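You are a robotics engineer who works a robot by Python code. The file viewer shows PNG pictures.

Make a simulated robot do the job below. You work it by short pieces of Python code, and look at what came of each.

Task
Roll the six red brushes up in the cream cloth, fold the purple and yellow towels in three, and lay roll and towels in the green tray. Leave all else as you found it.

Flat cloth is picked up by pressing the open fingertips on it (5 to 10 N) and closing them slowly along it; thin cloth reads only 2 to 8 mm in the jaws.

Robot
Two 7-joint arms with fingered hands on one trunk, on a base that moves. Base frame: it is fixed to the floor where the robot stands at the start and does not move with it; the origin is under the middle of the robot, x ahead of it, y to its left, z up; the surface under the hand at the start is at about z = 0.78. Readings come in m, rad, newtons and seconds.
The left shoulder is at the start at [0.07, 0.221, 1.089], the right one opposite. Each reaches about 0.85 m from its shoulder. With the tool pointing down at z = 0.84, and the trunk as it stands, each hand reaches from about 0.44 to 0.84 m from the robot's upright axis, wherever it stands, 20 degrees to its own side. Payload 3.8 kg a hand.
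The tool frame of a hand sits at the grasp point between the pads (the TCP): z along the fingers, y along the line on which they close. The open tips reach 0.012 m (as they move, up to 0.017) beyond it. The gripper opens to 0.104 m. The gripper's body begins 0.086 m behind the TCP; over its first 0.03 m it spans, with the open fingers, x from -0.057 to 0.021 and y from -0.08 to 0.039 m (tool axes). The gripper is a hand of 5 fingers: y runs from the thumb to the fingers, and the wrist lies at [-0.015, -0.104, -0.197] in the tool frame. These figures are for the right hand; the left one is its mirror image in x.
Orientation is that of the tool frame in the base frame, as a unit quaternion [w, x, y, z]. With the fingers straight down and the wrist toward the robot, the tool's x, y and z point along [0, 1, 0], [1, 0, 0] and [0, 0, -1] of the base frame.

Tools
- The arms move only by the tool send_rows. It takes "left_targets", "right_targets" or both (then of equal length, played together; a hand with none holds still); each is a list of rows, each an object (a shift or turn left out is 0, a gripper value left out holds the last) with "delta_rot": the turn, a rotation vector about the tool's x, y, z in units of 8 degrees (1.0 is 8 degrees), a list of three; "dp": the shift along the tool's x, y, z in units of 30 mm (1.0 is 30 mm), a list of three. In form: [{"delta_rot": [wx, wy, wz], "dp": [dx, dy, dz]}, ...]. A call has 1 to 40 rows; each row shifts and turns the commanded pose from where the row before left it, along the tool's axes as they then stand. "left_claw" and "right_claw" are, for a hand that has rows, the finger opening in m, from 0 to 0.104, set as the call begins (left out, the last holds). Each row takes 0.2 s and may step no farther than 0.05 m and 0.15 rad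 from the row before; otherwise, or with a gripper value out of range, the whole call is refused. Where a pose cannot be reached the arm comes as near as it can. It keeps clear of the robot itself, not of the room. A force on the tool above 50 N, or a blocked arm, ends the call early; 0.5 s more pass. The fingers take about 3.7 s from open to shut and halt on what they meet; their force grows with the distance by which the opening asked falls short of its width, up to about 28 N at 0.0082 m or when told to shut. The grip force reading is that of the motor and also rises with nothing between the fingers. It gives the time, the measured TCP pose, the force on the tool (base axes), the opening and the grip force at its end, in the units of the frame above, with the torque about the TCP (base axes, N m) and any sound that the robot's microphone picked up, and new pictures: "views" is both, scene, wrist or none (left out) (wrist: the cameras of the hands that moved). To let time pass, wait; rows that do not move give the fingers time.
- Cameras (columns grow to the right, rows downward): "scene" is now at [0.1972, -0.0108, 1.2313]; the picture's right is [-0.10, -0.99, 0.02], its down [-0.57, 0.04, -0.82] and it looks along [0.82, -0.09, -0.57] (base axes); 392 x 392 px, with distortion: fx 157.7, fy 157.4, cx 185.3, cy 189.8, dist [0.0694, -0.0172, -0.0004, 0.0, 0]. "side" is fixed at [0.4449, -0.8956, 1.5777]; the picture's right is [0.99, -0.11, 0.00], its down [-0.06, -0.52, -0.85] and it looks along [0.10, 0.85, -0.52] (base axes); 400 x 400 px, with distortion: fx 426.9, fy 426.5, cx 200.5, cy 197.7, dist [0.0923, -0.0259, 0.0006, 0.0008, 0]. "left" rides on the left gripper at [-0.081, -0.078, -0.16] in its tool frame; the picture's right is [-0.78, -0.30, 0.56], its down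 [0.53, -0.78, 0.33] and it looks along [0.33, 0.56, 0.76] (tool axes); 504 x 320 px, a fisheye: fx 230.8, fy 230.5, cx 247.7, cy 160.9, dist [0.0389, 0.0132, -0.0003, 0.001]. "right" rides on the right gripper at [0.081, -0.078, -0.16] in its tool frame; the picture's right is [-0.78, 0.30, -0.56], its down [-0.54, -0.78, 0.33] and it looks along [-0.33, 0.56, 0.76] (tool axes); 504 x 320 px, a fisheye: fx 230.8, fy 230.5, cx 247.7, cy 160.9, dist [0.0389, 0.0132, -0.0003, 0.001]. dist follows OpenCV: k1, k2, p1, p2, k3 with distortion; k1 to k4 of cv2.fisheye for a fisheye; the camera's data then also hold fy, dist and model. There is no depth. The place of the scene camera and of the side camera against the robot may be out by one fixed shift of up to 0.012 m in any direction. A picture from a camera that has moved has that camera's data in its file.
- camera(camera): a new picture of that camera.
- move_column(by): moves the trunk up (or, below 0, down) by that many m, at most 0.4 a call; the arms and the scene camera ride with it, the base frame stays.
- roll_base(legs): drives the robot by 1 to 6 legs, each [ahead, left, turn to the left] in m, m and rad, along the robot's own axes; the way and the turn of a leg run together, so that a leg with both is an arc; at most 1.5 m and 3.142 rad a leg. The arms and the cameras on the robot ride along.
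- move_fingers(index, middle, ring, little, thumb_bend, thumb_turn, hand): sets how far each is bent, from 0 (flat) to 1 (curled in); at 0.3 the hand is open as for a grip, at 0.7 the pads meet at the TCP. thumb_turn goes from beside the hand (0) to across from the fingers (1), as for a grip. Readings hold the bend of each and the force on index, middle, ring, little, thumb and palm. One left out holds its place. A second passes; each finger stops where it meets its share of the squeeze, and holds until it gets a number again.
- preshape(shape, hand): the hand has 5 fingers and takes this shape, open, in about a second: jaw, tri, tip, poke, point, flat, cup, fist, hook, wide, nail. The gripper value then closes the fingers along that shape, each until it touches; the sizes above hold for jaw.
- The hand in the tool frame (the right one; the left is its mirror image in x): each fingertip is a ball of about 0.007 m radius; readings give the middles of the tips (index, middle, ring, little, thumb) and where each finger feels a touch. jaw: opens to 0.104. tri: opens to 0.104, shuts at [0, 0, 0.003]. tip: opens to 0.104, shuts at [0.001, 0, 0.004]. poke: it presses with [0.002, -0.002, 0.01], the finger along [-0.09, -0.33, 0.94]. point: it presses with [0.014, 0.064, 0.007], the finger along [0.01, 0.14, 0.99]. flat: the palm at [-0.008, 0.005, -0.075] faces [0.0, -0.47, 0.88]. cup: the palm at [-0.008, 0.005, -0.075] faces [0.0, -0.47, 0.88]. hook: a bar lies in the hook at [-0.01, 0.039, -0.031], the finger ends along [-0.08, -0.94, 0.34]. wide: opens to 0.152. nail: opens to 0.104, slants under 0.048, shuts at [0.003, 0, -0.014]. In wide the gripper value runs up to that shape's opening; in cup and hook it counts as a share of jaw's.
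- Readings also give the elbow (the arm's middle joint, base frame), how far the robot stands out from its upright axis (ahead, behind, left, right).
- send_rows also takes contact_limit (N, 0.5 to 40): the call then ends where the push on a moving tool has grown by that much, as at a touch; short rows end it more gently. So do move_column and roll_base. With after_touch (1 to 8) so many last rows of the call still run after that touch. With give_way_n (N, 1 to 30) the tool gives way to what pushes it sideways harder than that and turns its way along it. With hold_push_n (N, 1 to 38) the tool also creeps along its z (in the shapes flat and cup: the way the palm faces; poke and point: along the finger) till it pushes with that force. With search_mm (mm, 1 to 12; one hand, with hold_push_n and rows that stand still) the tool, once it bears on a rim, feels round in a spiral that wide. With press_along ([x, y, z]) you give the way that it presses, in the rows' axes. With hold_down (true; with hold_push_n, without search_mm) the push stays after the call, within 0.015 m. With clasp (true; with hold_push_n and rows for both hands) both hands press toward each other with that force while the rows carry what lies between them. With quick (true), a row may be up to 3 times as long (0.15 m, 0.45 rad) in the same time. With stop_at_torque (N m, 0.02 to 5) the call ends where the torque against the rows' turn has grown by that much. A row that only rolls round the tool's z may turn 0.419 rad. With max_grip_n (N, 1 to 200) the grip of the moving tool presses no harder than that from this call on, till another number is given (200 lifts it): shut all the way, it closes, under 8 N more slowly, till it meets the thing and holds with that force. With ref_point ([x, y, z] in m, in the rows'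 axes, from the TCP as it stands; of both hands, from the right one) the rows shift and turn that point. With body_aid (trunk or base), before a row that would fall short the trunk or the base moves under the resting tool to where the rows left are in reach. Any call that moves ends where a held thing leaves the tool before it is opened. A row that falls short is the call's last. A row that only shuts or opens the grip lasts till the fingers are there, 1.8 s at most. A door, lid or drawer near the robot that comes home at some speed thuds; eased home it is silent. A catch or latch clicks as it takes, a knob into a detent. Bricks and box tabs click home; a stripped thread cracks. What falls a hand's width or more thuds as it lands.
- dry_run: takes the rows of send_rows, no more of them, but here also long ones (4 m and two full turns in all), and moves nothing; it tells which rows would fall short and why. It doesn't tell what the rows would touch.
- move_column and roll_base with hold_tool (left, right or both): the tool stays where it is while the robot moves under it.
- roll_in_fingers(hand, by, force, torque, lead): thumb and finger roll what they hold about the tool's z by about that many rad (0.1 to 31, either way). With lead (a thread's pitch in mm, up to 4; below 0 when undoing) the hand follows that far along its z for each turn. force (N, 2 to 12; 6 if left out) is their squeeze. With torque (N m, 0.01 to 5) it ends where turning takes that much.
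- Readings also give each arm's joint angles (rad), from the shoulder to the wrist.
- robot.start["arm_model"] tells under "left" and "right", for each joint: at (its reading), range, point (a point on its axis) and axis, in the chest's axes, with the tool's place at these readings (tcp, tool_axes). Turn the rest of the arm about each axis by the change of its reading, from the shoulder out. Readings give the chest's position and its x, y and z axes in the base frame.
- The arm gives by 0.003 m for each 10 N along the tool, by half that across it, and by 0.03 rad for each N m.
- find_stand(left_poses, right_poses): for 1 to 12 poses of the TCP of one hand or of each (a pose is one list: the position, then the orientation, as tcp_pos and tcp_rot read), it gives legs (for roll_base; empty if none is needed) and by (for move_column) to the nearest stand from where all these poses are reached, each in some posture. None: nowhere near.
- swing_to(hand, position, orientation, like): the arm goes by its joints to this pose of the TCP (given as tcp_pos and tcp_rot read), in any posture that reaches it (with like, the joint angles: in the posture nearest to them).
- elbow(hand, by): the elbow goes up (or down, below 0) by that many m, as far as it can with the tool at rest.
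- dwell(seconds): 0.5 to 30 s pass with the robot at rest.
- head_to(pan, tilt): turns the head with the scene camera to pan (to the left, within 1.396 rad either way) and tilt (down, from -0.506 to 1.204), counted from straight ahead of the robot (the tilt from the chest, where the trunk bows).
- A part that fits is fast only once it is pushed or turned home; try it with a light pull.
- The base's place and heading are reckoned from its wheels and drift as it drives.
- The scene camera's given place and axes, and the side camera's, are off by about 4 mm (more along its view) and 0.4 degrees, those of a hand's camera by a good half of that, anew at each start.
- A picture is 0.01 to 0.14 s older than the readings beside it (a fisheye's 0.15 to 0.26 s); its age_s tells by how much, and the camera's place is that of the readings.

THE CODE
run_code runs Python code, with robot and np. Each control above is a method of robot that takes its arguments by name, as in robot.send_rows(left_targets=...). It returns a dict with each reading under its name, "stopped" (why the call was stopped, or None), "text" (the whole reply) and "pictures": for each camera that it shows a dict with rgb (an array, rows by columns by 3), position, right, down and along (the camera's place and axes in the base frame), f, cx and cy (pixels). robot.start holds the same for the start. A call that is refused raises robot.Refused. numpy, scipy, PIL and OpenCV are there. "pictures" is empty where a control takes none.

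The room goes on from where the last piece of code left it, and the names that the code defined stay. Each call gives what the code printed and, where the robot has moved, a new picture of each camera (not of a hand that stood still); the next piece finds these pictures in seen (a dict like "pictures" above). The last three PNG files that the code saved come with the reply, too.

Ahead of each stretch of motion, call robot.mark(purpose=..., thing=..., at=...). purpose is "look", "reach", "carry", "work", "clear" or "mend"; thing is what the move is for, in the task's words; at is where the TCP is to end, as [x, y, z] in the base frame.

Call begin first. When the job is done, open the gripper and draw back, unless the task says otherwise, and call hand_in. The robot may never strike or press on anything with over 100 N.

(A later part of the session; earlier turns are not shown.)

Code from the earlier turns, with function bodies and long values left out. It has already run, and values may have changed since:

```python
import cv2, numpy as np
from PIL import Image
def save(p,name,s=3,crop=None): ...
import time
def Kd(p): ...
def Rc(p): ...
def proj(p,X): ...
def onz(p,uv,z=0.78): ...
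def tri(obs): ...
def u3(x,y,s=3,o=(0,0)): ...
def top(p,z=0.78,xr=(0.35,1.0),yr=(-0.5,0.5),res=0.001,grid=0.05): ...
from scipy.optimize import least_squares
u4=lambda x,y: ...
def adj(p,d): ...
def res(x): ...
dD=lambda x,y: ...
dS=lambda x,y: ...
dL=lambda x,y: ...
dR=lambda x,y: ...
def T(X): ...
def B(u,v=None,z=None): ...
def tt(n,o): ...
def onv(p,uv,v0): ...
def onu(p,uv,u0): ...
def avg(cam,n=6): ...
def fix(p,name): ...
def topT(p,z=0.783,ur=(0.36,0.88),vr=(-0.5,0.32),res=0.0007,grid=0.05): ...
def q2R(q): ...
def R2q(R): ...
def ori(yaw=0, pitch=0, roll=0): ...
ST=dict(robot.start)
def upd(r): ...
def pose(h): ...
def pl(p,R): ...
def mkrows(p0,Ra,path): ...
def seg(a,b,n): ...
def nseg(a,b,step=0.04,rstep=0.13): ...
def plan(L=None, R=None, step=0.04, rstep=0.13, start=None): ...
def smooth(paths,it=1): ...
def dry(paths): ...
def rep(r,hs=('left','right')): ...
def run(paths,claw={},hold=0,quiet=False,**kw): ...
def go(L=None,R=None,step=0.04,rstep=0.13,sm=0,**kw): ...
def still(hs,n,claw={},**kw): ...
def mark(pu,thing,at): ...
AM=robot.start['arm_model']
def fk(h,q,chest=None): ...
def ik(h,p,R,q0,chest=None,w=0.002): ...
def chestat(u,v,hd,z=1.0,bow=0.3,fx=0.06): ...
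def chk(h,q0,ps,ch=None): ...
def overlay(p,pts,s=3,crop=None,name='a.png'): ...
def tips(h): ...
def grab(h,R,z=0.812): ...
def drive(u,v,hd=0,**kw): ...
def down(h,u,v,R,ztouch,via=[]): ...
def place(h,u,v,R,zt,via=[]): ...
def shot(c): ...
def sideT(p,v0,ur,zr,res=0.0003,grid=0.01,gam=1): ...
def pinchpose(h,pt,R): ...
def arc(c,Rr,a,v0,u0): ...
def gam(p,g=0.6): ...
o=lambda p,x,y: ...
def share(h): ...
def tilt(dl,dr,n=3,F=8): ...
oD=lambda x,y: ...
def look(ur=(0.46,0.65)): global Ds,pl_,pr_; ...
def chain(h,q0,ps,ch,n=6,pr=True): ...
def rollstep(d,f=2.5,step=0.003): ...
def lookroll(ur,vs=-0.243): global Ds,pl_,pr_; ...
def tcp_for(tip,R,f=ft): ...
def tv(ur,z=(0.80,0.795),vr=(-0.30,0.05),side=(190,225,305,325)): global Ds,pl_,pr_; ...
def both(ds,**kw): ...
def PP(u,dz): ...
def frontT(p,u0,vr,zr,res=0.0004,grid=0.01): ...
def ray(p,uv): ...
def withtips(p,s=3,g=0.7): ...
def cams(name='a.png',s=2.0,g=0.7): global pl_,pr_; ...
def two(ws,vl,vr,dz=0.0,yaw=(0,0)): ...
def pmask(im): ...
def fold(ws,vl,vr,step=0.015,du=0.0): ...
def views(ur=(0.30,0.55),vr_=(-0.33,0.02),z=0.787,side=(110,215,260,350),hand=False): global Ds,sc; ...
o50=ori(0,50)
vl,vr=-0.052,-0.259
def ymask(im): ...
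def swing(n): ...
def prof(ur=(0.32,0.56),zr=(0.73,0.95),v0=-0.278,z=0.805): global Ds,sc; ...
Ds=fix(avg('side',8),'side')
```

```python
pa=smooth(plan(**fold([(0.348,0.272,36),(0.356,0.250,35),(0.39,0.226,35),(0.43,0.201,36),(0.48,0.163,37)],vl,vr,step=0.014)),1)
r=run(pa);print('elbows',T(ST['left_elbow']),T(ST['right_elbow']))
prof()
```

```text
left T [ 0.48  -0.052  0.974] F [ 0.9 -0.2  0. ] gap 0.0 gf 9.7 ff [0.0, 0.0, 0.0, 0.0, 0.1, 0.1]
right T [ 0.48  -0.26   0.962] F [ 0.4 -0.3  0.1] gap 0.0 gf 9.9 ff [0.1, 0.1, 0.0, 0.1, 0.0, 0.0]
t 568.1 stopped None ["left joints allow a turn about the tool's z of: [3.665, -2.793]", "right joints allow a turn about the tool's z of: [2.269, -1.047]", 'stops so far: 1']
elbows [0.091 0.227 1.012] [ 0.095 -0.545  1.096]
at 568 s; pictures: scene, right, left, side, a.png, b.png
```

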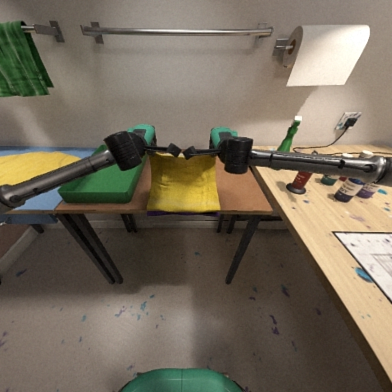

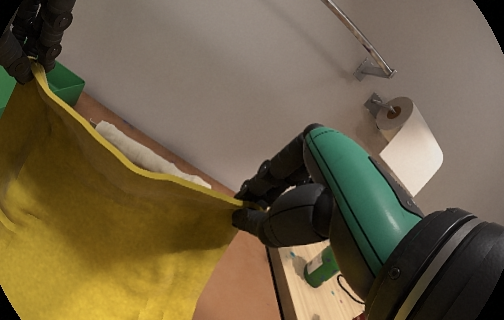

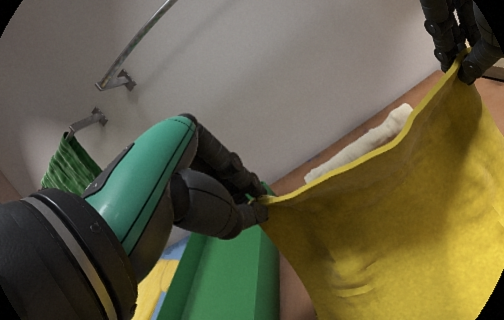

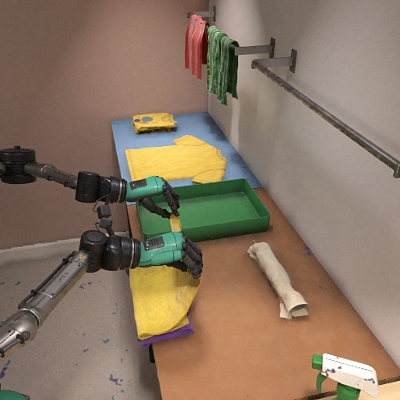

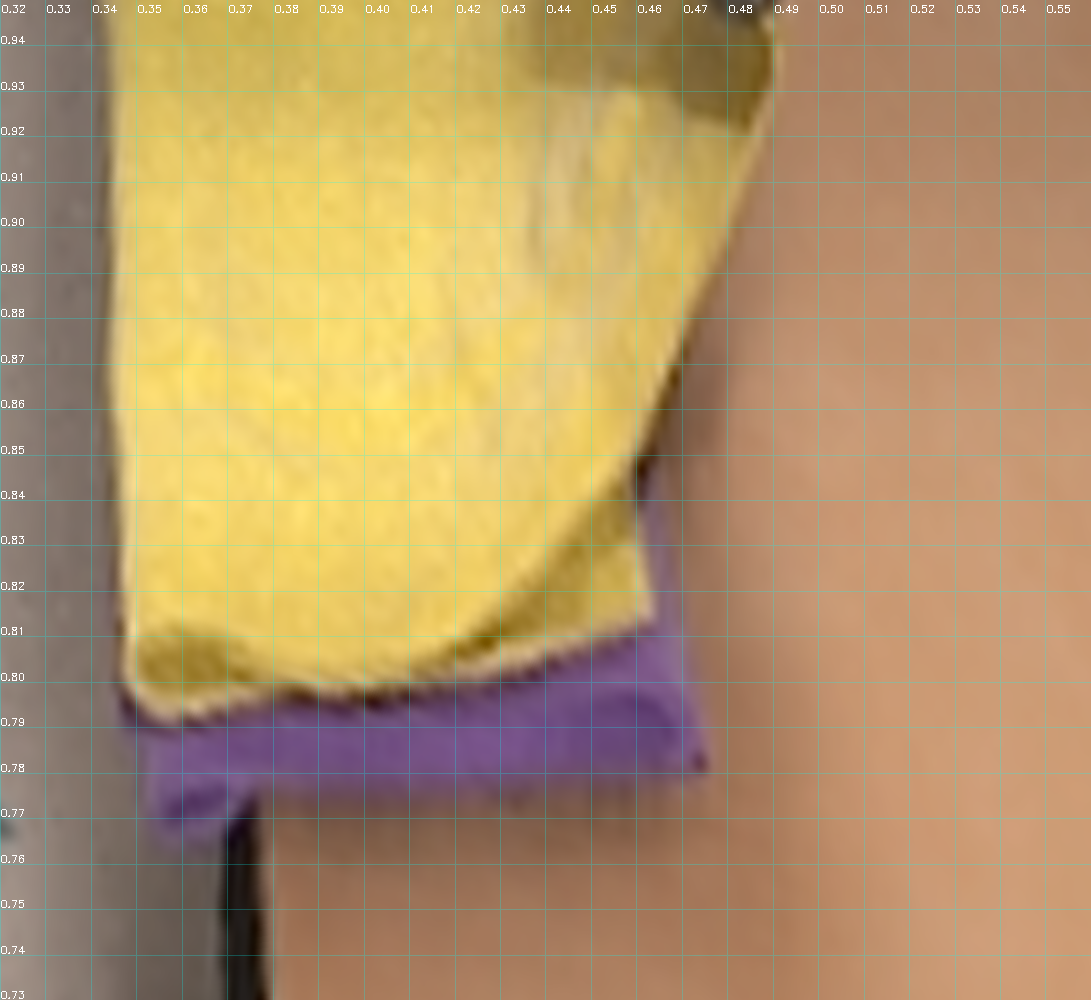

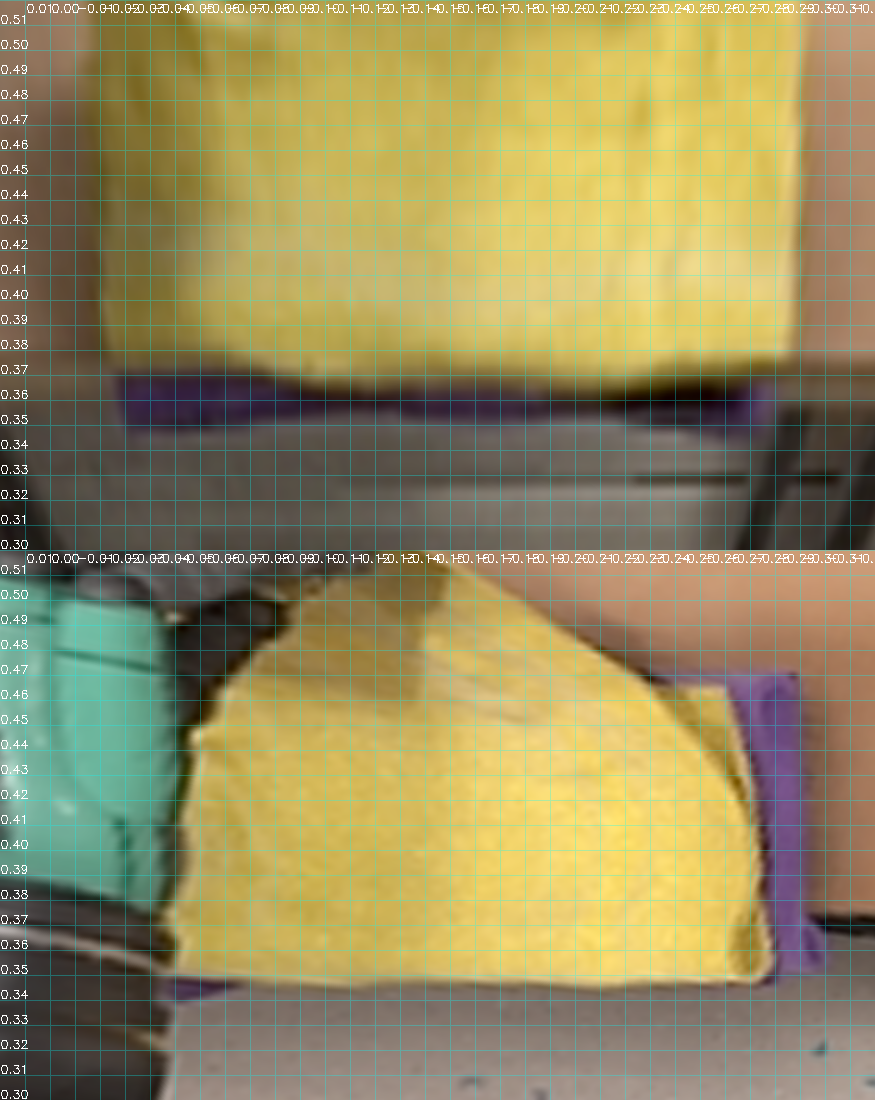

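```python
W=[(0.492,0.140,38),(0.480,0.128,40),(0.455,0.124,43),(0.43,0.106,46),(0.40,0.080,48),(0.372,0.053,50),(0.358,0.036,50)]
d=fold(W,vl,vr,step=0.013)
d['R']=[((w[0][0]+0.002*k/6,w[0][1],w[0][2]+0.003*k/6),w[1],w[2]) for k,w in enumerate(d['R'])]
pa=smooth(plan(**d),1);r=run(pa);print('elbows',T(ST['left_elbow']),T(ST['right_elbow']))
prof(zr=(0.74,0.90),z=0.82);cams('c.png')
```

```text
left T [ 0.357 -0.052  0.846] F [ 1.1 -0.2  0.1] gap 0.0 gf 10.2 ff [0.0, 0.1, 0.0, 0.0, 0.0, 0.0]
right T [ 0.359 -0.259  0.838] F [ 0.8 -0.6  0.2] gap 0.0 gf 9.5 ff [0.1, 0.1, 0.1, 0.0, 0.1, 0.0]
t 572.5 stopped None ["left joints allow a turn about the tool's z of: [1.745, -2.443]", "right joints allow a turn about the tool's z of: [2.618, -1.745]", 'stops so far: 1']
elbows [0.015 0.266 0.939] [ 0.067 -0.567  1.018]
at 572 s; pictures: scene, right, left, side, a.png, b.png, c.png
```

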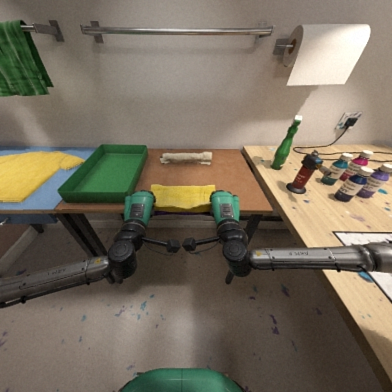

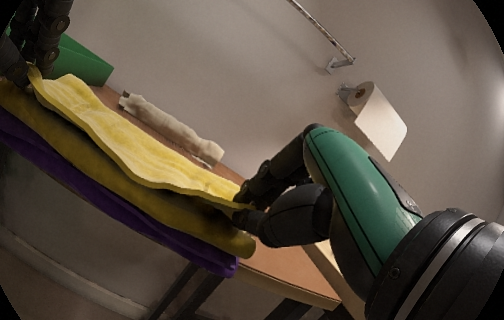

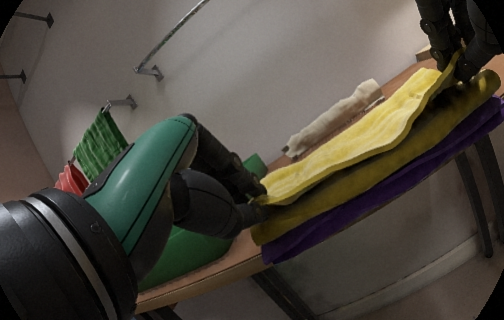

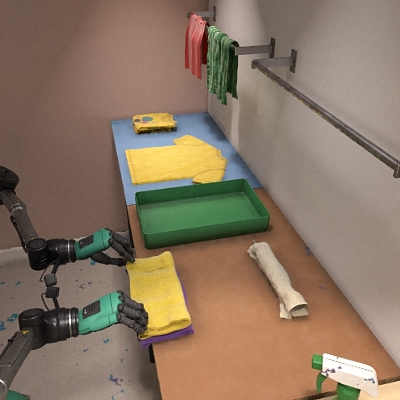

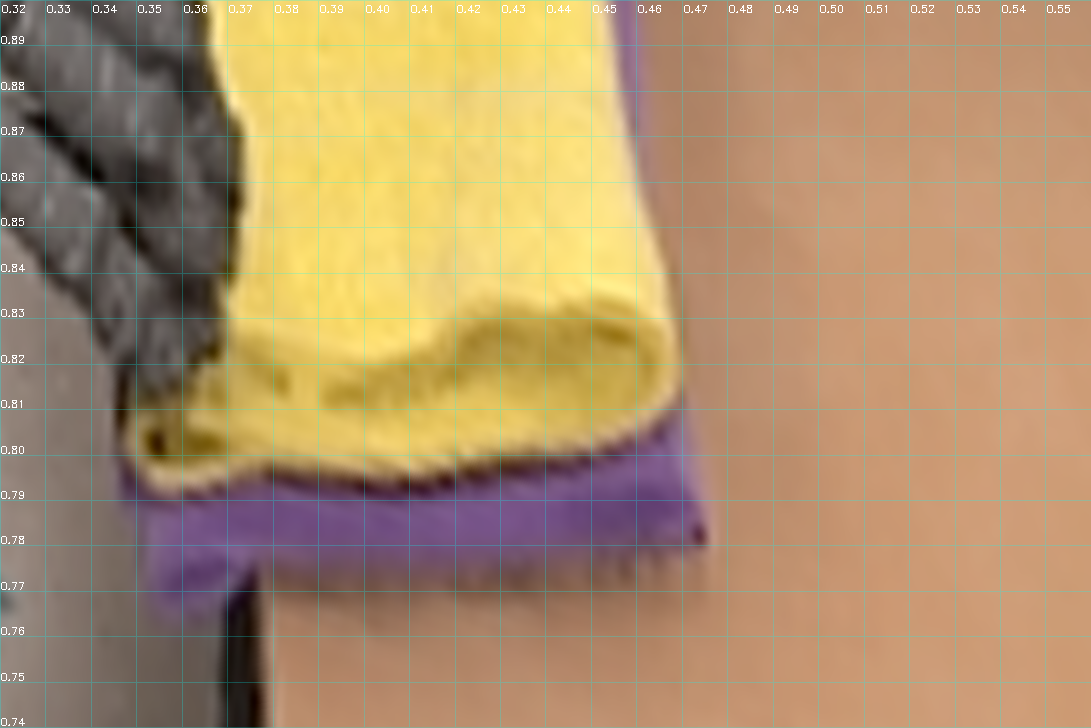

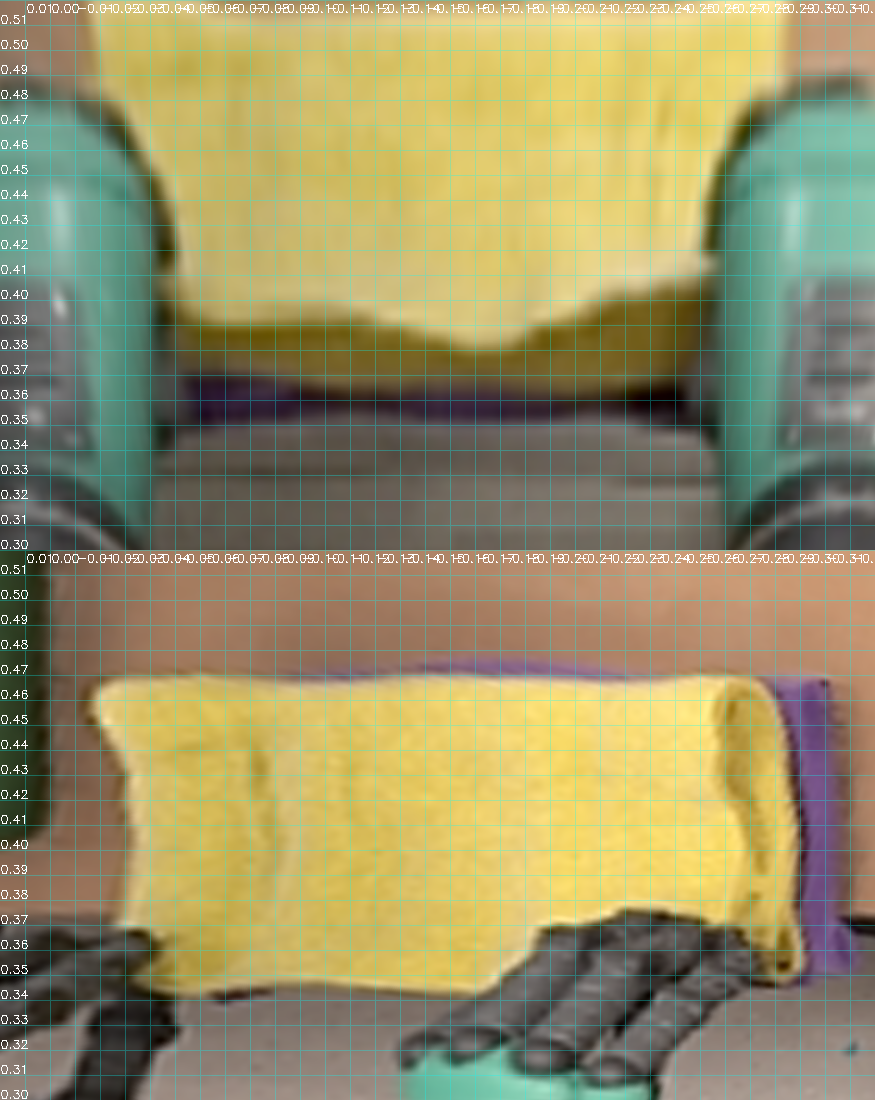

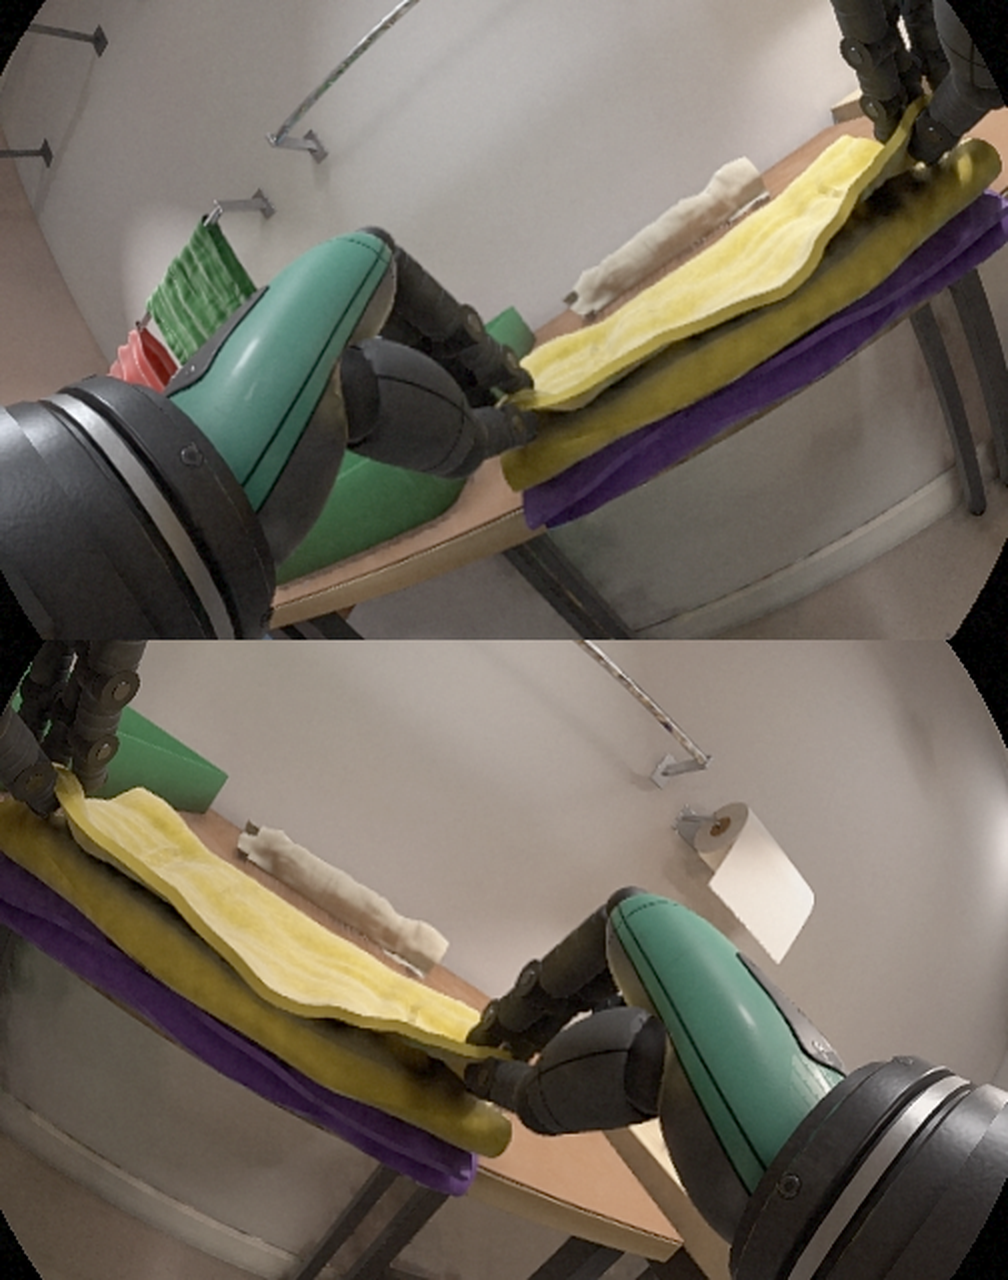

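```python
qL=np.array(ST['left_joint angles']);qR=np.array(ST['right_joint angles'])
def pair(c,yaw,pitch,sp=0.18,toe=(-12,6),dz=-0.006):
    n=np.array([-np.sin(np.radians(yaw)),np.cos(np.radians(yaw)),0]);c=np.array(c,float)
    return (c+n*sp/2,ori(yaw+toe[0],pitch)),(c-n*sp/2+[0,0,dz],ori(yaw+toe[1],pitch))
def evalstand(bu,bv,hd,poses,zc=1.097,pr=False):
    ch=chestat(bu,bv,np.radians(hd),zc,0.207,0.03);res=[]
    for k,(h,q0) in enumerate((('left',qL),('right',qR))):
        lo,hi=np.array(AM[h]['range']).T;q=q0.copy();P,R_,_=fk(h,q,ch);cur=(P,R_);em=0;mg=9;zs=[]
        for ps in poses:
            p_,Rt=ps[k]
            for pp,rr in seg(cur,(B(p_),Rt),3): q,e=ik(h,pp,rr,q,ch)
            cur=(B(p_),Rt);em=max(em,e);mg=min(mg,np.min(np.minimum(q-lo,hi-q)));pts=fk(h,q,ch)[2];zs.append(T(pts[3]))
            if pr: print(h[0],np.round(p_,3),q.round(2),round(e,3),'elb',T(pts[3]).round(2),'wr',T(pts[5]).round(2))
        res+= [round(em,3),round(mg,2),round(min(z[2] for z in zs),2)]
    return res
PS=[pair((0.58,0.20,1.0),90,20),pair((0.58,0.255,0.925),90,20),pair((0.58,0.155,0.83),90,32)]
for hd in (30,45,60):
    for bu,bv in ((0.05,-0.05),(0.12,-0.05),(0.12,-0.12),(0.05,-0.12),(0.12,0.02)):
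        print(hd,bu,bv,evalstand(bu,bv,hd,PS))
```

```text
30 0.05 -0.05 [0.039, np.float64(0.02), np.float64(0.85), 0.0, np.float64(0.25), np.float64(1.07)]
30 0.12 -0.05 [0.037, np.float64(0.02), np.float64(0.82), 0.0, np.float64(0.13), np.float64(1.08)]
30 0.12 -0.12 [0.012, np.float64(0.02), np.float64(0.81), 0.0, np.float64(0.19), np.float64(1.07)]
30 0.05 -0.12 [0.011, np.float64(0.02), np.float64(0.83), 0.0, np.float64(0.29), np.float64(1.06)]
30 0.12 0.02 [0.062, np.float64(0.02), np.float64(0.83), 0.0, np.float64(0.02), np.float64(1.09)]
45 0.05 -0.05 [0.053, np.float64(0.02), np.float64(0.88), 0.0, np.float64(0.04), np.float64(1.04)]
45 0.12 -0.05 [0.05, np.float64(0.02), np.float64(0.84), 0.0, np.float64(0.02), np.float64(1.05)]
45 0.12 -0.12 [0.025, np.float64(0.02), np.float64(0.83), 0.0, np.float64(0.02), np.float64(1.07)]
45 0.05 -0.12 [0.025, np.float64(0.02), np.float64(0.87), 0.0, np.float64(0.02), np.float64(1.09)]
45 0.12 0.02 [0.075, np.float64(0.02), np.float64(0.84), 0.003, np.float64(0.02), np.float64(1.06)]
60 0.05 -0.05 [0.057, np.float64(0.02), np.float64(0.9), 0.0, np.float64(0.02), np.float64(1.05)]
60 0.12 -0.05 [0.062, np.float64(0.02), np.float64(0.86), 0.0, np.float64(0.25), np.float64(1.04)]
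60 0.12 -0.12 [0.012, np.float64(0.02), np.float64(1.05), 0.0, np.float64(0.02), np.float64(1.06)]
60 0.05 -0.12 [0.03, np.float64(0.02), np.float64(0.94), 0.0, np.float64(0.02), np.float64(1.05)]
60 0.12 0.02 [0.089, np.float64(0.02), np.float64(0.84), 0.0, np.float64(0.3), np.float64(1.15)]
at 572 s; pictures: none, as the robot has not moved
```

```python
def pair(c,yaw,pitch,sp=0.18,toe=(0,0),roll=(-35,0),dz=-0.006):
    n=np.array([-np.sin(np.radians(yaw)),np.cos(np.radians(yaw)),0]);c=np.array(c,float)
    return (c+n*sp/2,ori(yaw+toe[0],pitch,roll[0])),(c-n*sp/2+[0,0,dz],ori(yaw+toe[1],pitch,roll[1]))
import itertools
def fl(x): return [float(a) for a in x]
for roll in ((-25,0),(-35,0),(-35,-10)):
    PS=[pair((0.50,0.05,1.02),45,25,roll=roll),pair((0.58,0.20,1.0),90,20,roll=roll),pair((0.58,0.255,0.925),90,20,roll=roll),pair((0.58,0.155,0.83),90,30,roll=roll)]
    for hd in (15,30,45):
        for bu,bv in ((0.04,-0.14),(0.10,-0.14),(0.10,-0.07),(0.04,-0.07)):
            print(roll,hd,bu,bv,fl(evalstand(bu,bv,hd,PS)))
```

```text
(-25, 0) 15 0.04 -0.14 [0.037, 0.02, 1.03, 0.036, 0.02, 1.03]
(-25, 0) 15 0.1 -0.14 [0.075, 0.02, 1.14, 0.003, 0.02, 0.97]
(-25, 0) 15 0.1 -0.07 [0.054, 0.02, 0.8, 0.0, 0.03, 0.96]
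(-25, 0) 15 0.04 -0.07 [0.021, 0.02, 1.14, 0.006, 0.16, 0.98]
(-25, 0) 30 0.04 -0.14 [0.0, 0.02, 0.97, 0.0, 0.13, 0.97]
(-25, 0) 30 0.1 -0.14 [0.037, 0.02, 1.02, 0.013, 0.02, 0.97]
(-25, 0) 30 0.1 -0.07 [0.022, 0.02, 1.14, 0.037, 0.02, 0.98]
(-25, 0) 30 0.04 -0.07 [0.0, 0.02, 0.99, 0.0, 0.03, 0.98]
(-25, 0) 45 0.04 -0.14 [0.0, 0.02, 0.86, 0.016, 0.02, 1.0]
(-25, 0) 45 0.1 -0.14 [0.0, 0.02, 0.96, 0.051, 0.02, 1.01]
(-25, 0) 45 0.1 -0.07 [0.01, 0.02, 0.82, 0.066, 0.02, 1.04]
(-25, 0) 45 0.04 -0.07 [0.012, 0.02, 0.86, 0.029, 0.02, 1.03]
(-35, 0) 15 0.04 -0.14 [0.054, 0.02, 0.99, 0.036, 0.02, 1.03]
(-35, 0) 15 0.1 -0.14 [0.094, 0.02, 1.05, 0.003, 0.02, 0.97]
(-35, 0) 15 0.1 -0.07 [0.077, 0.02, 0.8, 0.0, 0.03, 0.96]
(-35, 0) 15 0.04 -0.07 [0.042, 0.02, 1.08, 0.006, 0.16, 0.98]
(-35, 0) 30 0.04 -0.14 [0.007, 0.02, 0.97, 0.0, 0.13, 0.97]
(-35, 0) 30 0.1 -0.14 [0.054, 0.02, 0.97, 0.013, 0.02, 0.97]
(-35, 0) 30 0.1 -0.07 [0.043, 0.02, 1.07, 0.037, 0.02, 0.98]
(-35, 0) 30 0.04 -0.07 [0.0, 0.02, 0.82, 0.0, 0.03, 0.98]
(-35, 0) 45 0.04 -0.14 [0.0, 0.03, 0.91, 0.016, 0.02, 1.0]
(-35, 0) 45 0.1 -0.14 [0.009, 0.02, 0.83, 0.051, 0.02, 1.01]
(-35, 0) 45 0.1 -0.07 [0.006, 0.02, 0.82, 0.066, 0.02, 1.04]
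(-35, 0) 45 0.04 -0.07 [0.0, 0.02, 0.86, 0.029, 0.02, 1.03]
(-35, -10) 15 0.04 -0.14 [0.054, 0.02, 0.99, 0.018, 0.03, 0.97]
(-35, -10) 15 0.1 -0.14 [0.094, 0.02, 1.05, 0.0, 0.17, 0.96]
(-35, -10) 15 0.1 -0.07 [0.077, 0.02, 0.8, 0.003, 0.02, 0.97]
(-35, -10) 15 0.04 -0.07 [0.042, 0.02, 1.08, 0.0, 0.19, 0.97]
(-35, -10) 30 0.04 -0.14 [0.007, 0.02, 0.97, 0.0, 0.11, 0.97]
(-35, -10) 30 0.1 -0.14 [0.054, 0.02, 0.97, 0.013, 0.02, 1.0]
(-35, -10) 30 0.1 -0.07 [0.043, 0.02, 1.07, 0.044, 0.02, 1.0]
(-35, -10) 30 0.04 -0.07 [0.0, 0.02, 0.82, 0.009, 0.02, 0.98]
(-35, -10) 45 0.04 -0.14 [0.0, 0.03, 0.91, 0.023, 0.02, 1.01]
(-35, -10) 45 0.1 -0.14 [0.009, 0.02, 0.83, 0.053, 0.02, 1.04]
(-35, -10) 45 0.1 -0.07 [0.006, 0.02, 0.82, 0.077, 0.02, 1.05]
(-35, -10) 45 0.04 -0.07 [0.0, 0.02, 0.86, 0.042, 0.02, 1.03]
at 572 s; pictures: none, as the robot has not moved
```

```python
def ik2(h,p,R,q0,chest,w=0.003,wl=0.02):
    lo,hi=np.array(AM[h]['range']).T
    def f(q):
        P,Rq,_=fk(h,q,chest);m=np.minimum(q-lo,hi-q)
        return np.r_[5*(P-p),1.0*(R.inv()*Rq).as_rotvec(),w*5*(q-q0),wl*5*np.maximum(0.35-m,0)]
    s=least_squares(f,np.clip(q0,lo+.03,hi-.03),bounds=(lo+.02,hi-.02))
    return s.x,float(np.linalg.norm(s.fun[:6]))/5
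def stand2(bu,bv,hd,roll,zc=1.097,pr=False,uc=0.58,pit=(20,20,30),toe=(0,0)):
    ch0=chestat(-0.214,-0.151,0,1.097,0.207,0.03);ch=chestat(bu,bv,np.radians(hd),zc,0.207,0.03);res=[]
    lift=[pair((0.372,-0.156,0.81),0,58,roll=roll,toe=toe),pair((0.40,-0.156,1.0),0,25,roll=roll,toe=toe)]
    key=[pair((uc,0.17,1.0),85,pit[0],roll=roll,toe=toe),pair((uc,0.255,0.925),90,pit[1],roll=roll,toe=toe),pair((uc,0.155,0.83),90,pit[2],roll=roll,toe=toe)]
    for k,(h,q) in enumerate((('left',qL.copy()),('right',qR.copy()))):
        lo,hi=np.array(AM[h]['range']).T;em=0;mg=9;zs=[]
        for c,poses,n in ((ch0,lift,3),(ch,key,4)):
            P,R_,_=fk(h,q,c);cur=(P,R_)
            for ps in poses:
                p_,Rt=ps[k]
                for pp,rr in seg(cur,(B(p_),Rt),n): q,e=ik2(h,pp,rr,q,c);em=max(em,e);mg=min(mg,np.min(np.minimum(q-lo,hi-q)))
                cur=(B(p_),Rt);pts=fk(h,q,c)[2];zs.append(T(pts[3]))
                if pr: print(h[0],np.round(p_,3),q.round(2),round(e,3),'elb',T(pts[3]).round(2),'wr',T(pts[5]).round(2))
        res+=[round(em,3),round(float(mg),2),zs[-1].round(2).tolist()]
    return res
for roll in ((-30,0),(-40,-10)):
    for hd in (25,35,45):
        for bu,bv in ((-0.02,-0.10),(0.04,-0.12),(0.04,-0.06)):
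            print(roll,hd,bu,bv,stand2(bu,bv,hd,roll))
```

```text
(-30, 0) 25 -0.02 -0.1 [0.001, 0.12, [0.23, 0.21, 1.1], 0.024, 0.18, [0.4, -0.2, 0.99]]
(-30, 0) 25 0.04 -0.12 [0.002, 0.02, [0.28, 0.23, 1.11], 0.0, 0.35, [0.46, -0.27, 0.96]]
(-30, 0) 25 0.04 -0.06 [0.012, 0.02, [0.29, 0.24, 1.12], 0.0, 0.4, [0.46, -0.27, 0.97]]
(-30, 0) 35 -0.02 -0.1 [0.001, 0.14, [0.19, 0.21, 1.07], 0.0, 0.4, [0.43, -0.25, 0.98]]
(-30, 0) 35 0.04 -0.12 [0.001, 0.06, [0.24, 0.22, 1.09], 0.0, 0.4, [0.49, -0.3, 0.97]]
(-30, 0) 35 0.04 -0.06 [0.001, 0.02, [0.25, 0.23, 1.09], 0.0, 0.4, [0.48, -0.29, 0.99]]
(-30, 0) 45 -0.02 -0.1 [0.001, 0.09, [0.12, 0.19, 0.95], 0.0, 0.4, [0.46, -0.27, 1.0]]
(-30, 0) 45 0.04 -0.12 [0.001, 0.11, [0.2, 0.21, 1.07], 0.0, 0.4, [0.51, -0.31, 1.0]]
(-30, 0) 45 0.04 -0.06 [0.001, 0.02, [0.21, 0.23, 1.05], 0.0, 0.34, [0.5, -0.3, 1.02]]
(-40, -10) 25 -0.02 -0.1 [0.002, 0.02, [0.21, 0.25, 1.05], 0.005, 0.24, [0.4, -0.25, 0.96]]
(-40, -10) 25 0.04 -0.12 [0.013, 0.02, [0.26, 0.26, 1.09], 0.0, 0.38, [0.46, -0.3, 0.96]]
(-40, -10) 25 0.04 -0.06 [0.027, 0.02, [0.28, 0.28, 1.1], 0.0, 0.38, [0.45, -0.3, 0.96]]
(-40, -10) 35 -0.02 -0.1 [0.002, 0.03, [0.17, 0.24, 1.03], 0.0, 0.38, [0.43, -0.28, 0.97]]
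(-40, -10) 35 0.04 -0.12 [0.002, 0.02, [0.22, 0.25, 1.06], 0.0, 0.38, [0.49, -0.32, 0.98]]
(-40, -10) 35 0.04 -0.06 [0.005, 0.02, [0.25, 0.25, 1.08], 0.0, 0.38, [0.48, -0.31, 0.99]]
(-40, -10) 45 -0.02 -0.1 [0.002, 0.03, [0.1, 0.2, 0.93], 0.0, 0.38, [0.45, -0.29, 1.0]]
(-40, -10) 45 0.04 -0.12 [0.002, 0.03, [0.17, 0.24, 1.03], 0.0, 0.38, [0.51, -0.32, 1.01]]
(-40, -10) 45 0.04 -0.06 [0.002, 0.02, [0.2, 0.26, 1.02], 0.0, 0.38, [0.5, -0.31, 1.03]]
at 572 s; pictures: none, as the robot has not moved
```

```python
print(stand2(-0.02,-0.10,35,(-30,0),pr=True))
print(stand2(-0.01,-0.10,38,(-20,0),pr=True))
print(stand2(-0.01,-0.10,38,(-20,0),pr=True,zc=1.17))
```

```text
l [ 0.372 -0.066  0.81 ] [ 0.97  0.91 -1.46  1.82 -1.31 -0.78  2.59] 0.0 elb [-0.    0.28  0.95] wr [0.18 0.05 0.81]
l [ 0.4   -0.066  1.   ] [ 1.88  1.02 -1.64  2.01  0.7  -0.65  1.54] 0.0 elb [0.03 0.3  1.1 ] wr [0.24 0.05 1.1 ]
l [0.49  0.178 1.   ] [ 2.24  0.02 -1.9   1.65  1.   -1.69  2.55] 0.0 elb [0.14 0.26 1.21] wr [0.37 0.03 1.12]
l [0.49  0.255 0.925] [ 2.13  0.09 -2.07  1.62  0.9  -1.59  2.65] 0.0 elb [0.14 0.28 1.18] wr [0.38 0.1  1.04]
l [0.49  0.155 0.83 ] [ 1.76 -0.22 -2.07  1.38  0.63 -1.86  2.7 ] 0.001 elb [0.19 0.21 1.07] wr [ 0.38 -0.02  0.92]
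r [ 0.372 -0.246  0.804] [ 1.4   0.68 -1.98  1.88 -0.7  -1.46  2.08] 0.0 elb [ 0.08 -0.53  0.99] wr [ 0.15 -0.26  0.82]
r [ 0.4   -0.246  0.994] [ 1.9   0.79 -1.59  2.    0.63 -1.27  1.37] 0.0 elb [ 0.08 -0.56  1.12] wr [ 0.22 -0.26  1.13]
r [0.67  0.162 0.994] [ 1.68  0.72 -1.21  1.08  1.93 -0.96 -0.67] 0.0 elb [ 0.46 -0.25  1.08] wr [ 0.67 -0.    1.14]
r [0.67  0.255 0.919] [ 1.65  0.26 -1.16  0.44  2.   -0.99 -1.05] 0.0 elb [ 0.43 -0.12  1.06] wr [0.68 0.09 1.07]
r [0.67  0.155 0.824] [ 1.24  0.66 -0.98  0.93  2.18 -0.83 -1.28] 0.0 elb [ 0.43 -0.25  0.98] wr [ 0.68 -0.03  0.94]
[0.001, 0.14, [0.19, 0.21, 1.07], 0.0, 0.4, [0.43, -0.25, 0.98]]
l [ 0.372 -0.066  0.81 ] [ 0.95  0.87 -1.44  1.88 -1.1  -0.9   2.26] 0.0 elb [-0.    0.27  0.94] wr [0.16 0.02 0.82]
l [ 0.4   -0.066  1.   ] [ 1.66  0.94 -1.35  2.03  0.67 -0.95  1.36] 0.0 elb [0.05 0.29 1.07] wr [0.23 0.02 1.12]
l [0.49  0.178 1.   ] [ 2.28 -0.11 -1.91  1.49  1.16 -1.71  2.39] 0.0 elb [0.15 0.23 1.22] wr [0.4  0.03 1.13]
l [0.49  0.255 0.925] [ 2.14 -0.04 -2.06  1.46  1.06 -1.62  2.47] 0.0 elb [0.15 0.26 1.18] wr [0.41 0.1  1.06]
l [0.49  0.155 0.83 ] [ 1.78 -0.35 -2.06  1.22  0.78 -1.87  2.55] 0.001 elb [0.19 0.18 1.08] wr [ 0.41 -0.02  0.93]
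r [ 0.372 -0.246  0.804] [ 1.4   0.68 -1.98  1.88 -0.7  -1.46  2.08] 0.0 elb [ 0.08 -0.53  0.99] wr [ 0.15 -0.26  0.82]
r [ 0.4   -0.246  0.994] [ 1.9   0.79 -1.59  2.    0.63 -1.27  1.37] 0.0 elb [ 0.08 -0.56  1.12] wr [ 0.22 -0.26  1.13]
r [0.67  0.162 0.994] [ 1.68  0.85 -1.25  1.22  1.93 -0.91 -0.61] 0.0 elb [ 0.47 -0.26  1.08] wr [ 0.67 -0.    1.14]
r [0.67  0.255 0.919] [ 1.61  0.47 -1.23  0.75  1.99 -0.9  -0.9 ] 0.0 elb [ 0.46 -0.15  1.05] wr [0.68 0.09 1.07]
r [0.67  0.155 0.824] [ 1.2   0.8  -1.01  1.09  2.23 -0.76 -1.24] 0.0 elb [ 0.45 -0.26  0.98] wr [ 0.68 -0.03  0.94]
[0.001, 0.05, [0.19, 0.18, 1.08], 0.0, 0.4, [0.45, -0.26, 0.98]]
l [ 0.372 -0.066  0.81 ] [ 0.95  0.87 -1.44  1.88 -1.1  -0.9   2.26] 0.0 elb [-0.    0.27  0.94] wr [0.16 0.02 0.82]
l [ 0.4   -0.066  1.   ] [ 1.66  0.94 -1.35  2.03  0.67 -0.95  1.36] 0.0 elb [0.05 0.29 1.07] wr [0.23 0.02 1.12]
l [0.49  0.178 1.   ] [ 2.1  -0.13 -1.94  1.49  1.01 -1.72  2.48] 0.0 elb [0.16 0.24 1.24] wr [0.4  0.03 1.13]
l [0.49  0.255 0.925] [ 1.94 -0.05 -2.06  1.41  0.9  -1.63  2.53] 0.0 elb [0.16 0.26 1.2 ] wr [0.41 0.1  1.06]
l [0.49  0.155 0.83 ] [ 1.38 -0.31 -1.88  1.04  0.28 -1.88  2.41] 0.001 elb [0.17 0.18 1.05] wr [ 0.41 -0.02  0.93]
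r [ 0.372 -0.246  0.804] [ 1.4   0.68 -1.98  1.88 -0.7  -1.46  2.08] 0.0 elb [ 0.08 -0.53  0.99] wr [ 0.15 -0.26  0.82]
r [ 0.4   -0.246  0.994] [ 1.9   0.79 -1.59  2.    0.63 -1.27  1.37] 0.0 elb [ 0.08 -0.56  1.12] wr [ 0.22 -0.26  1.13]
r [0.67  0.162 0.994] [ 1.56  0.87 -1.27  1.23  1.97 -0.79 -0.7 ] 0.0 elb [ 0.47 -0.26  1.12] wr [ 0.67 -0.    1.14]
r [0.67  0.255 0.919] [ 1.5   0.43 -1.22  0.67  2.05 -0.84 -1.05] 0.0 elb [ 0.45 -0.14  1.1 ] wr [0.68 0.09 1.07]
r [0.67  0.155 0.824] [ 1.1   0.68 -0.96  0.89  2.29 -0.78 -1.46] 0.0 elb [ 0.44 -0.24  1.02] wr [ 0.68 -0.03  0.94]
[0.001, 0.09, [0.17, 0.18, 1.05], 0.0, 0.4, [0.44, -0.24, 1.02]]
at 572 s; pictures: none, as the robot has not moved
```

```python
mark('reach','the folded towels',(0.373,-0.156,0.812))
gl,gr=-0.066,-0.246
def oPL(p,yaw=0): return ori(yaw-6,p,-30)
def oPR(p,yaw=0): return ori(yaw+2,p,0)
pL=T(pose('left')[0]);pR=T(pose('right')[0])
L=[(pL,o50),(pL+[-0.001,0,0.001],o50),(pL+[-0.003,0,0.003],o50),((0.325,vl,0.852),o50,0.011),((0.315,-0.06,0.83),ori(-3,56,-15),0.006),((0.335,gl,0.801),oPL(62),0.008)]
R=[(pR,o50),(pR+[-0.001,0,0.001],o50),(pR+[-0.003,0,0.003],o50),((0.327,vr,0.844),o50,0.011),((0.316,-0.252,0.823),ori(1,56,0),0.006),((0.335,gr,0.794),oPR(62),0.008)]
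pa=plan(L=L,R=R);t=dry(pa);print(len(pa['left']),t[:100])
if t.startswith('every'):
    r=run(pa,claw={'left':0.096,'right':0.096})
    print('elbows',T(ST['left_elbow']),T(ST['right_elbow']))
for h in ('left','right'): print(np.round([T(x) for x in tips(h)],4))
prof(ur=(0.28,0.52),zr=(0.70,0.90),z=0.82);cams('c.png')
```

```text
16 every row is in reach
left fingertips at the last pose, as now bent (base frame): [[0.343, -0.03, 0.
left T [ 0.335 -0.065  0.8  ] F [0.6 0.  0.5] gap 0.0957 gf 0.1 ff [0.0, 0.0, 0.0, 0.0, 0.0, 0.1]
right T [ 0.335 -0.246  0.794] F [ 0.7 -0.5  0.1] gap 0.0959 gf 0.2 ff [0.0, 0.0, 0.0, 0.0, 0.0, 0.0]
t 576.2 stopped None ["left joints allow a turn about the tool's z of: [2.269, -3.491]", "right joints allow a turn about the tool's z of: [2.618, -2.094]", 'stops so far: 1']
elbows [-0.019  0.294  0.947] [ 0.069 -0.54   0.974]
[[ 0.36  -0.076  0.846]
 [ 0.369 -0.061  0.844]
 [ 0.375 -0.046  0.843]
 [ 0.37  -0.022  0.845]
 [ 0.312 -0.065  0.749]]
[[ 0.364 -0.238  0.841]
 [ 0.364 -0.255  0.841]
 [ 0.362 -0.272  0.843]
 [ 0.347 -0.288  0.852]
 [ 0.311 -0.247  0.743]]
at 576 s; pictures: scene, right, left, side, a.png, b.png, c.png
```

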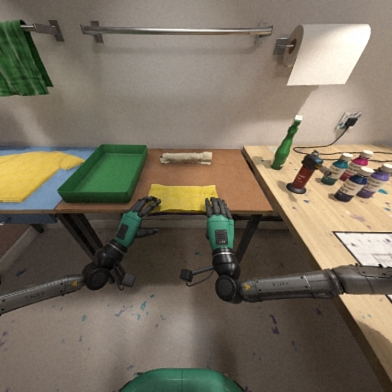

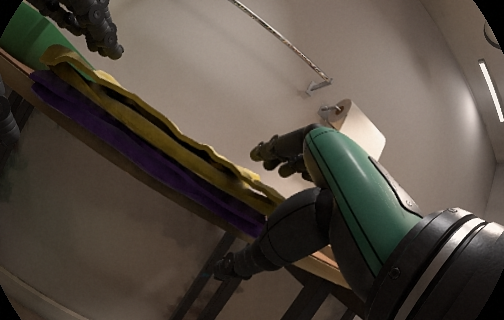

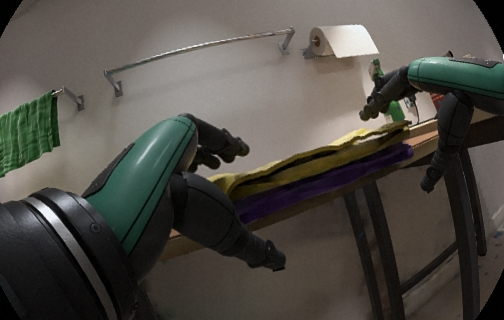

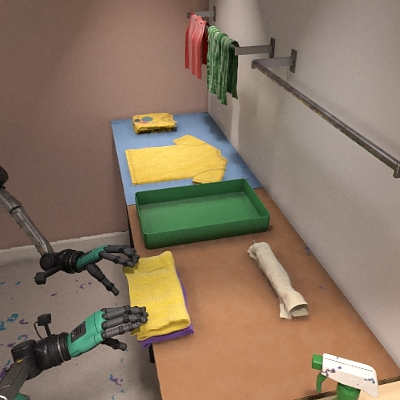

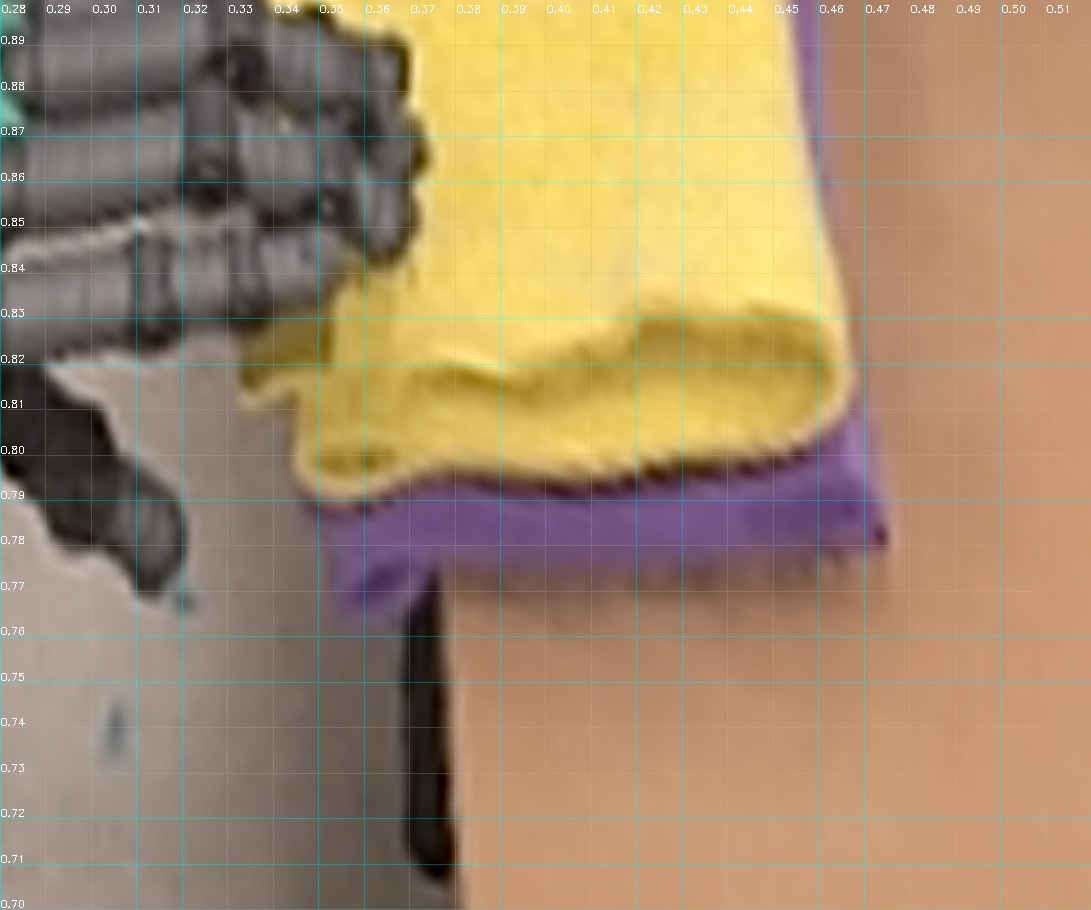

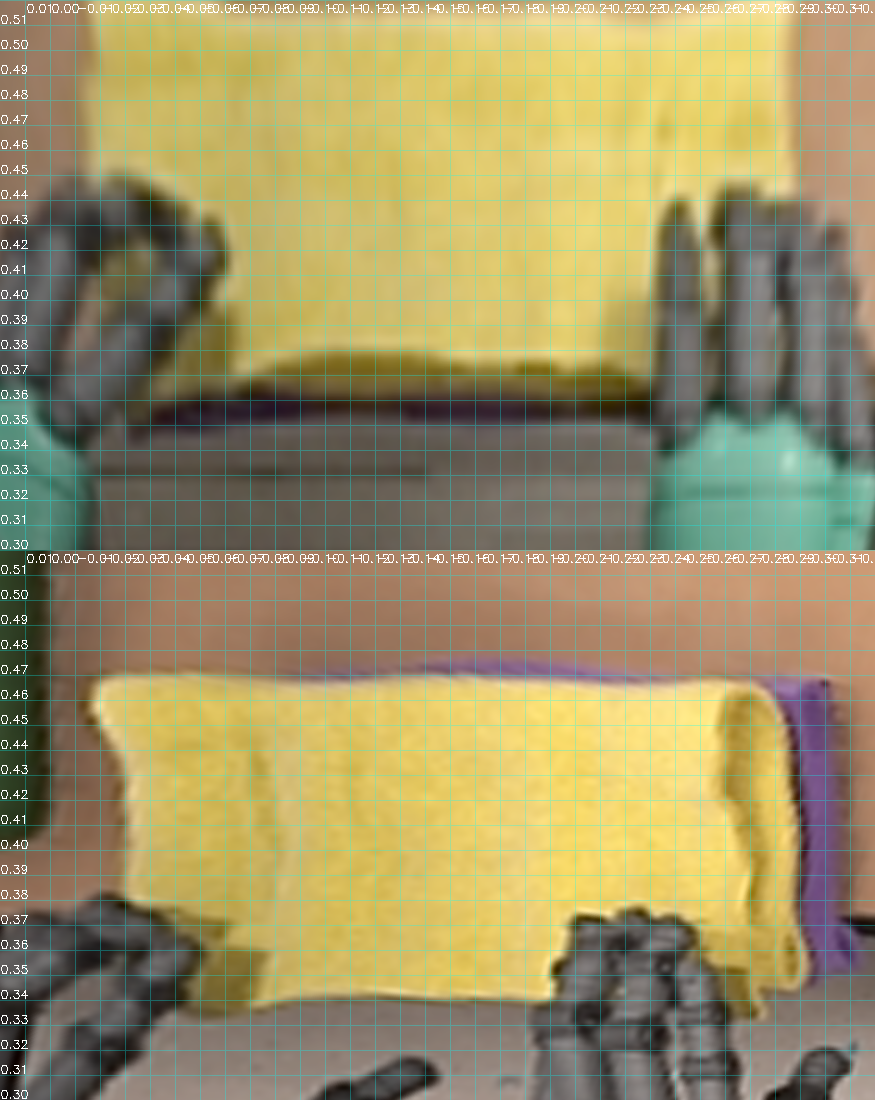

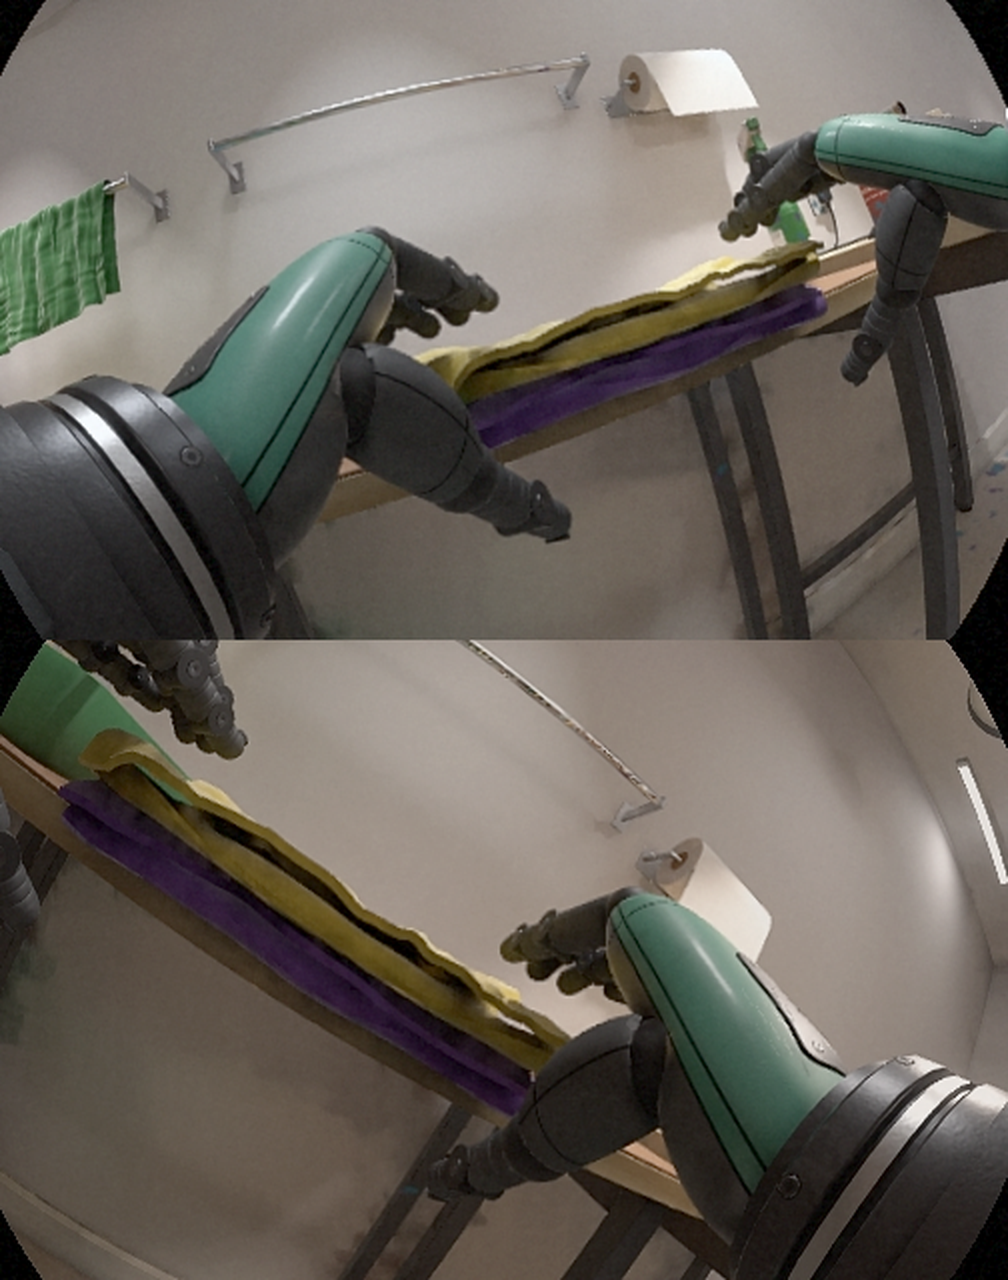

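```python
Image.fromarray(withtips(Ds,9,0.7)[235*9:365*9,70*9:200*9]).save('a.png')
pl_=shot('left');pr_=shot('right')
def edge(p,im,s):
    for z in (0.783,0.763):
        P=np.array([B(0.377,v,z) for v in np.linspace(0.05,-0.36,30)]);u=proj(p,P)
        for a in u: cv2.circle(im,(int((a[0]+.5)*s),int((a[1]+.5)*s)),2,(255,0,0),-1)
    return im
Image.fromarray(np.vstack([edge(pl_,withtips(pl_,2.5,0.6),2.5),edge(pr_,withtips(pr_,2.5,0.6),2.5)])).save('b.png')
```

```text
at 576 s; pictures: a.png, b.png
```

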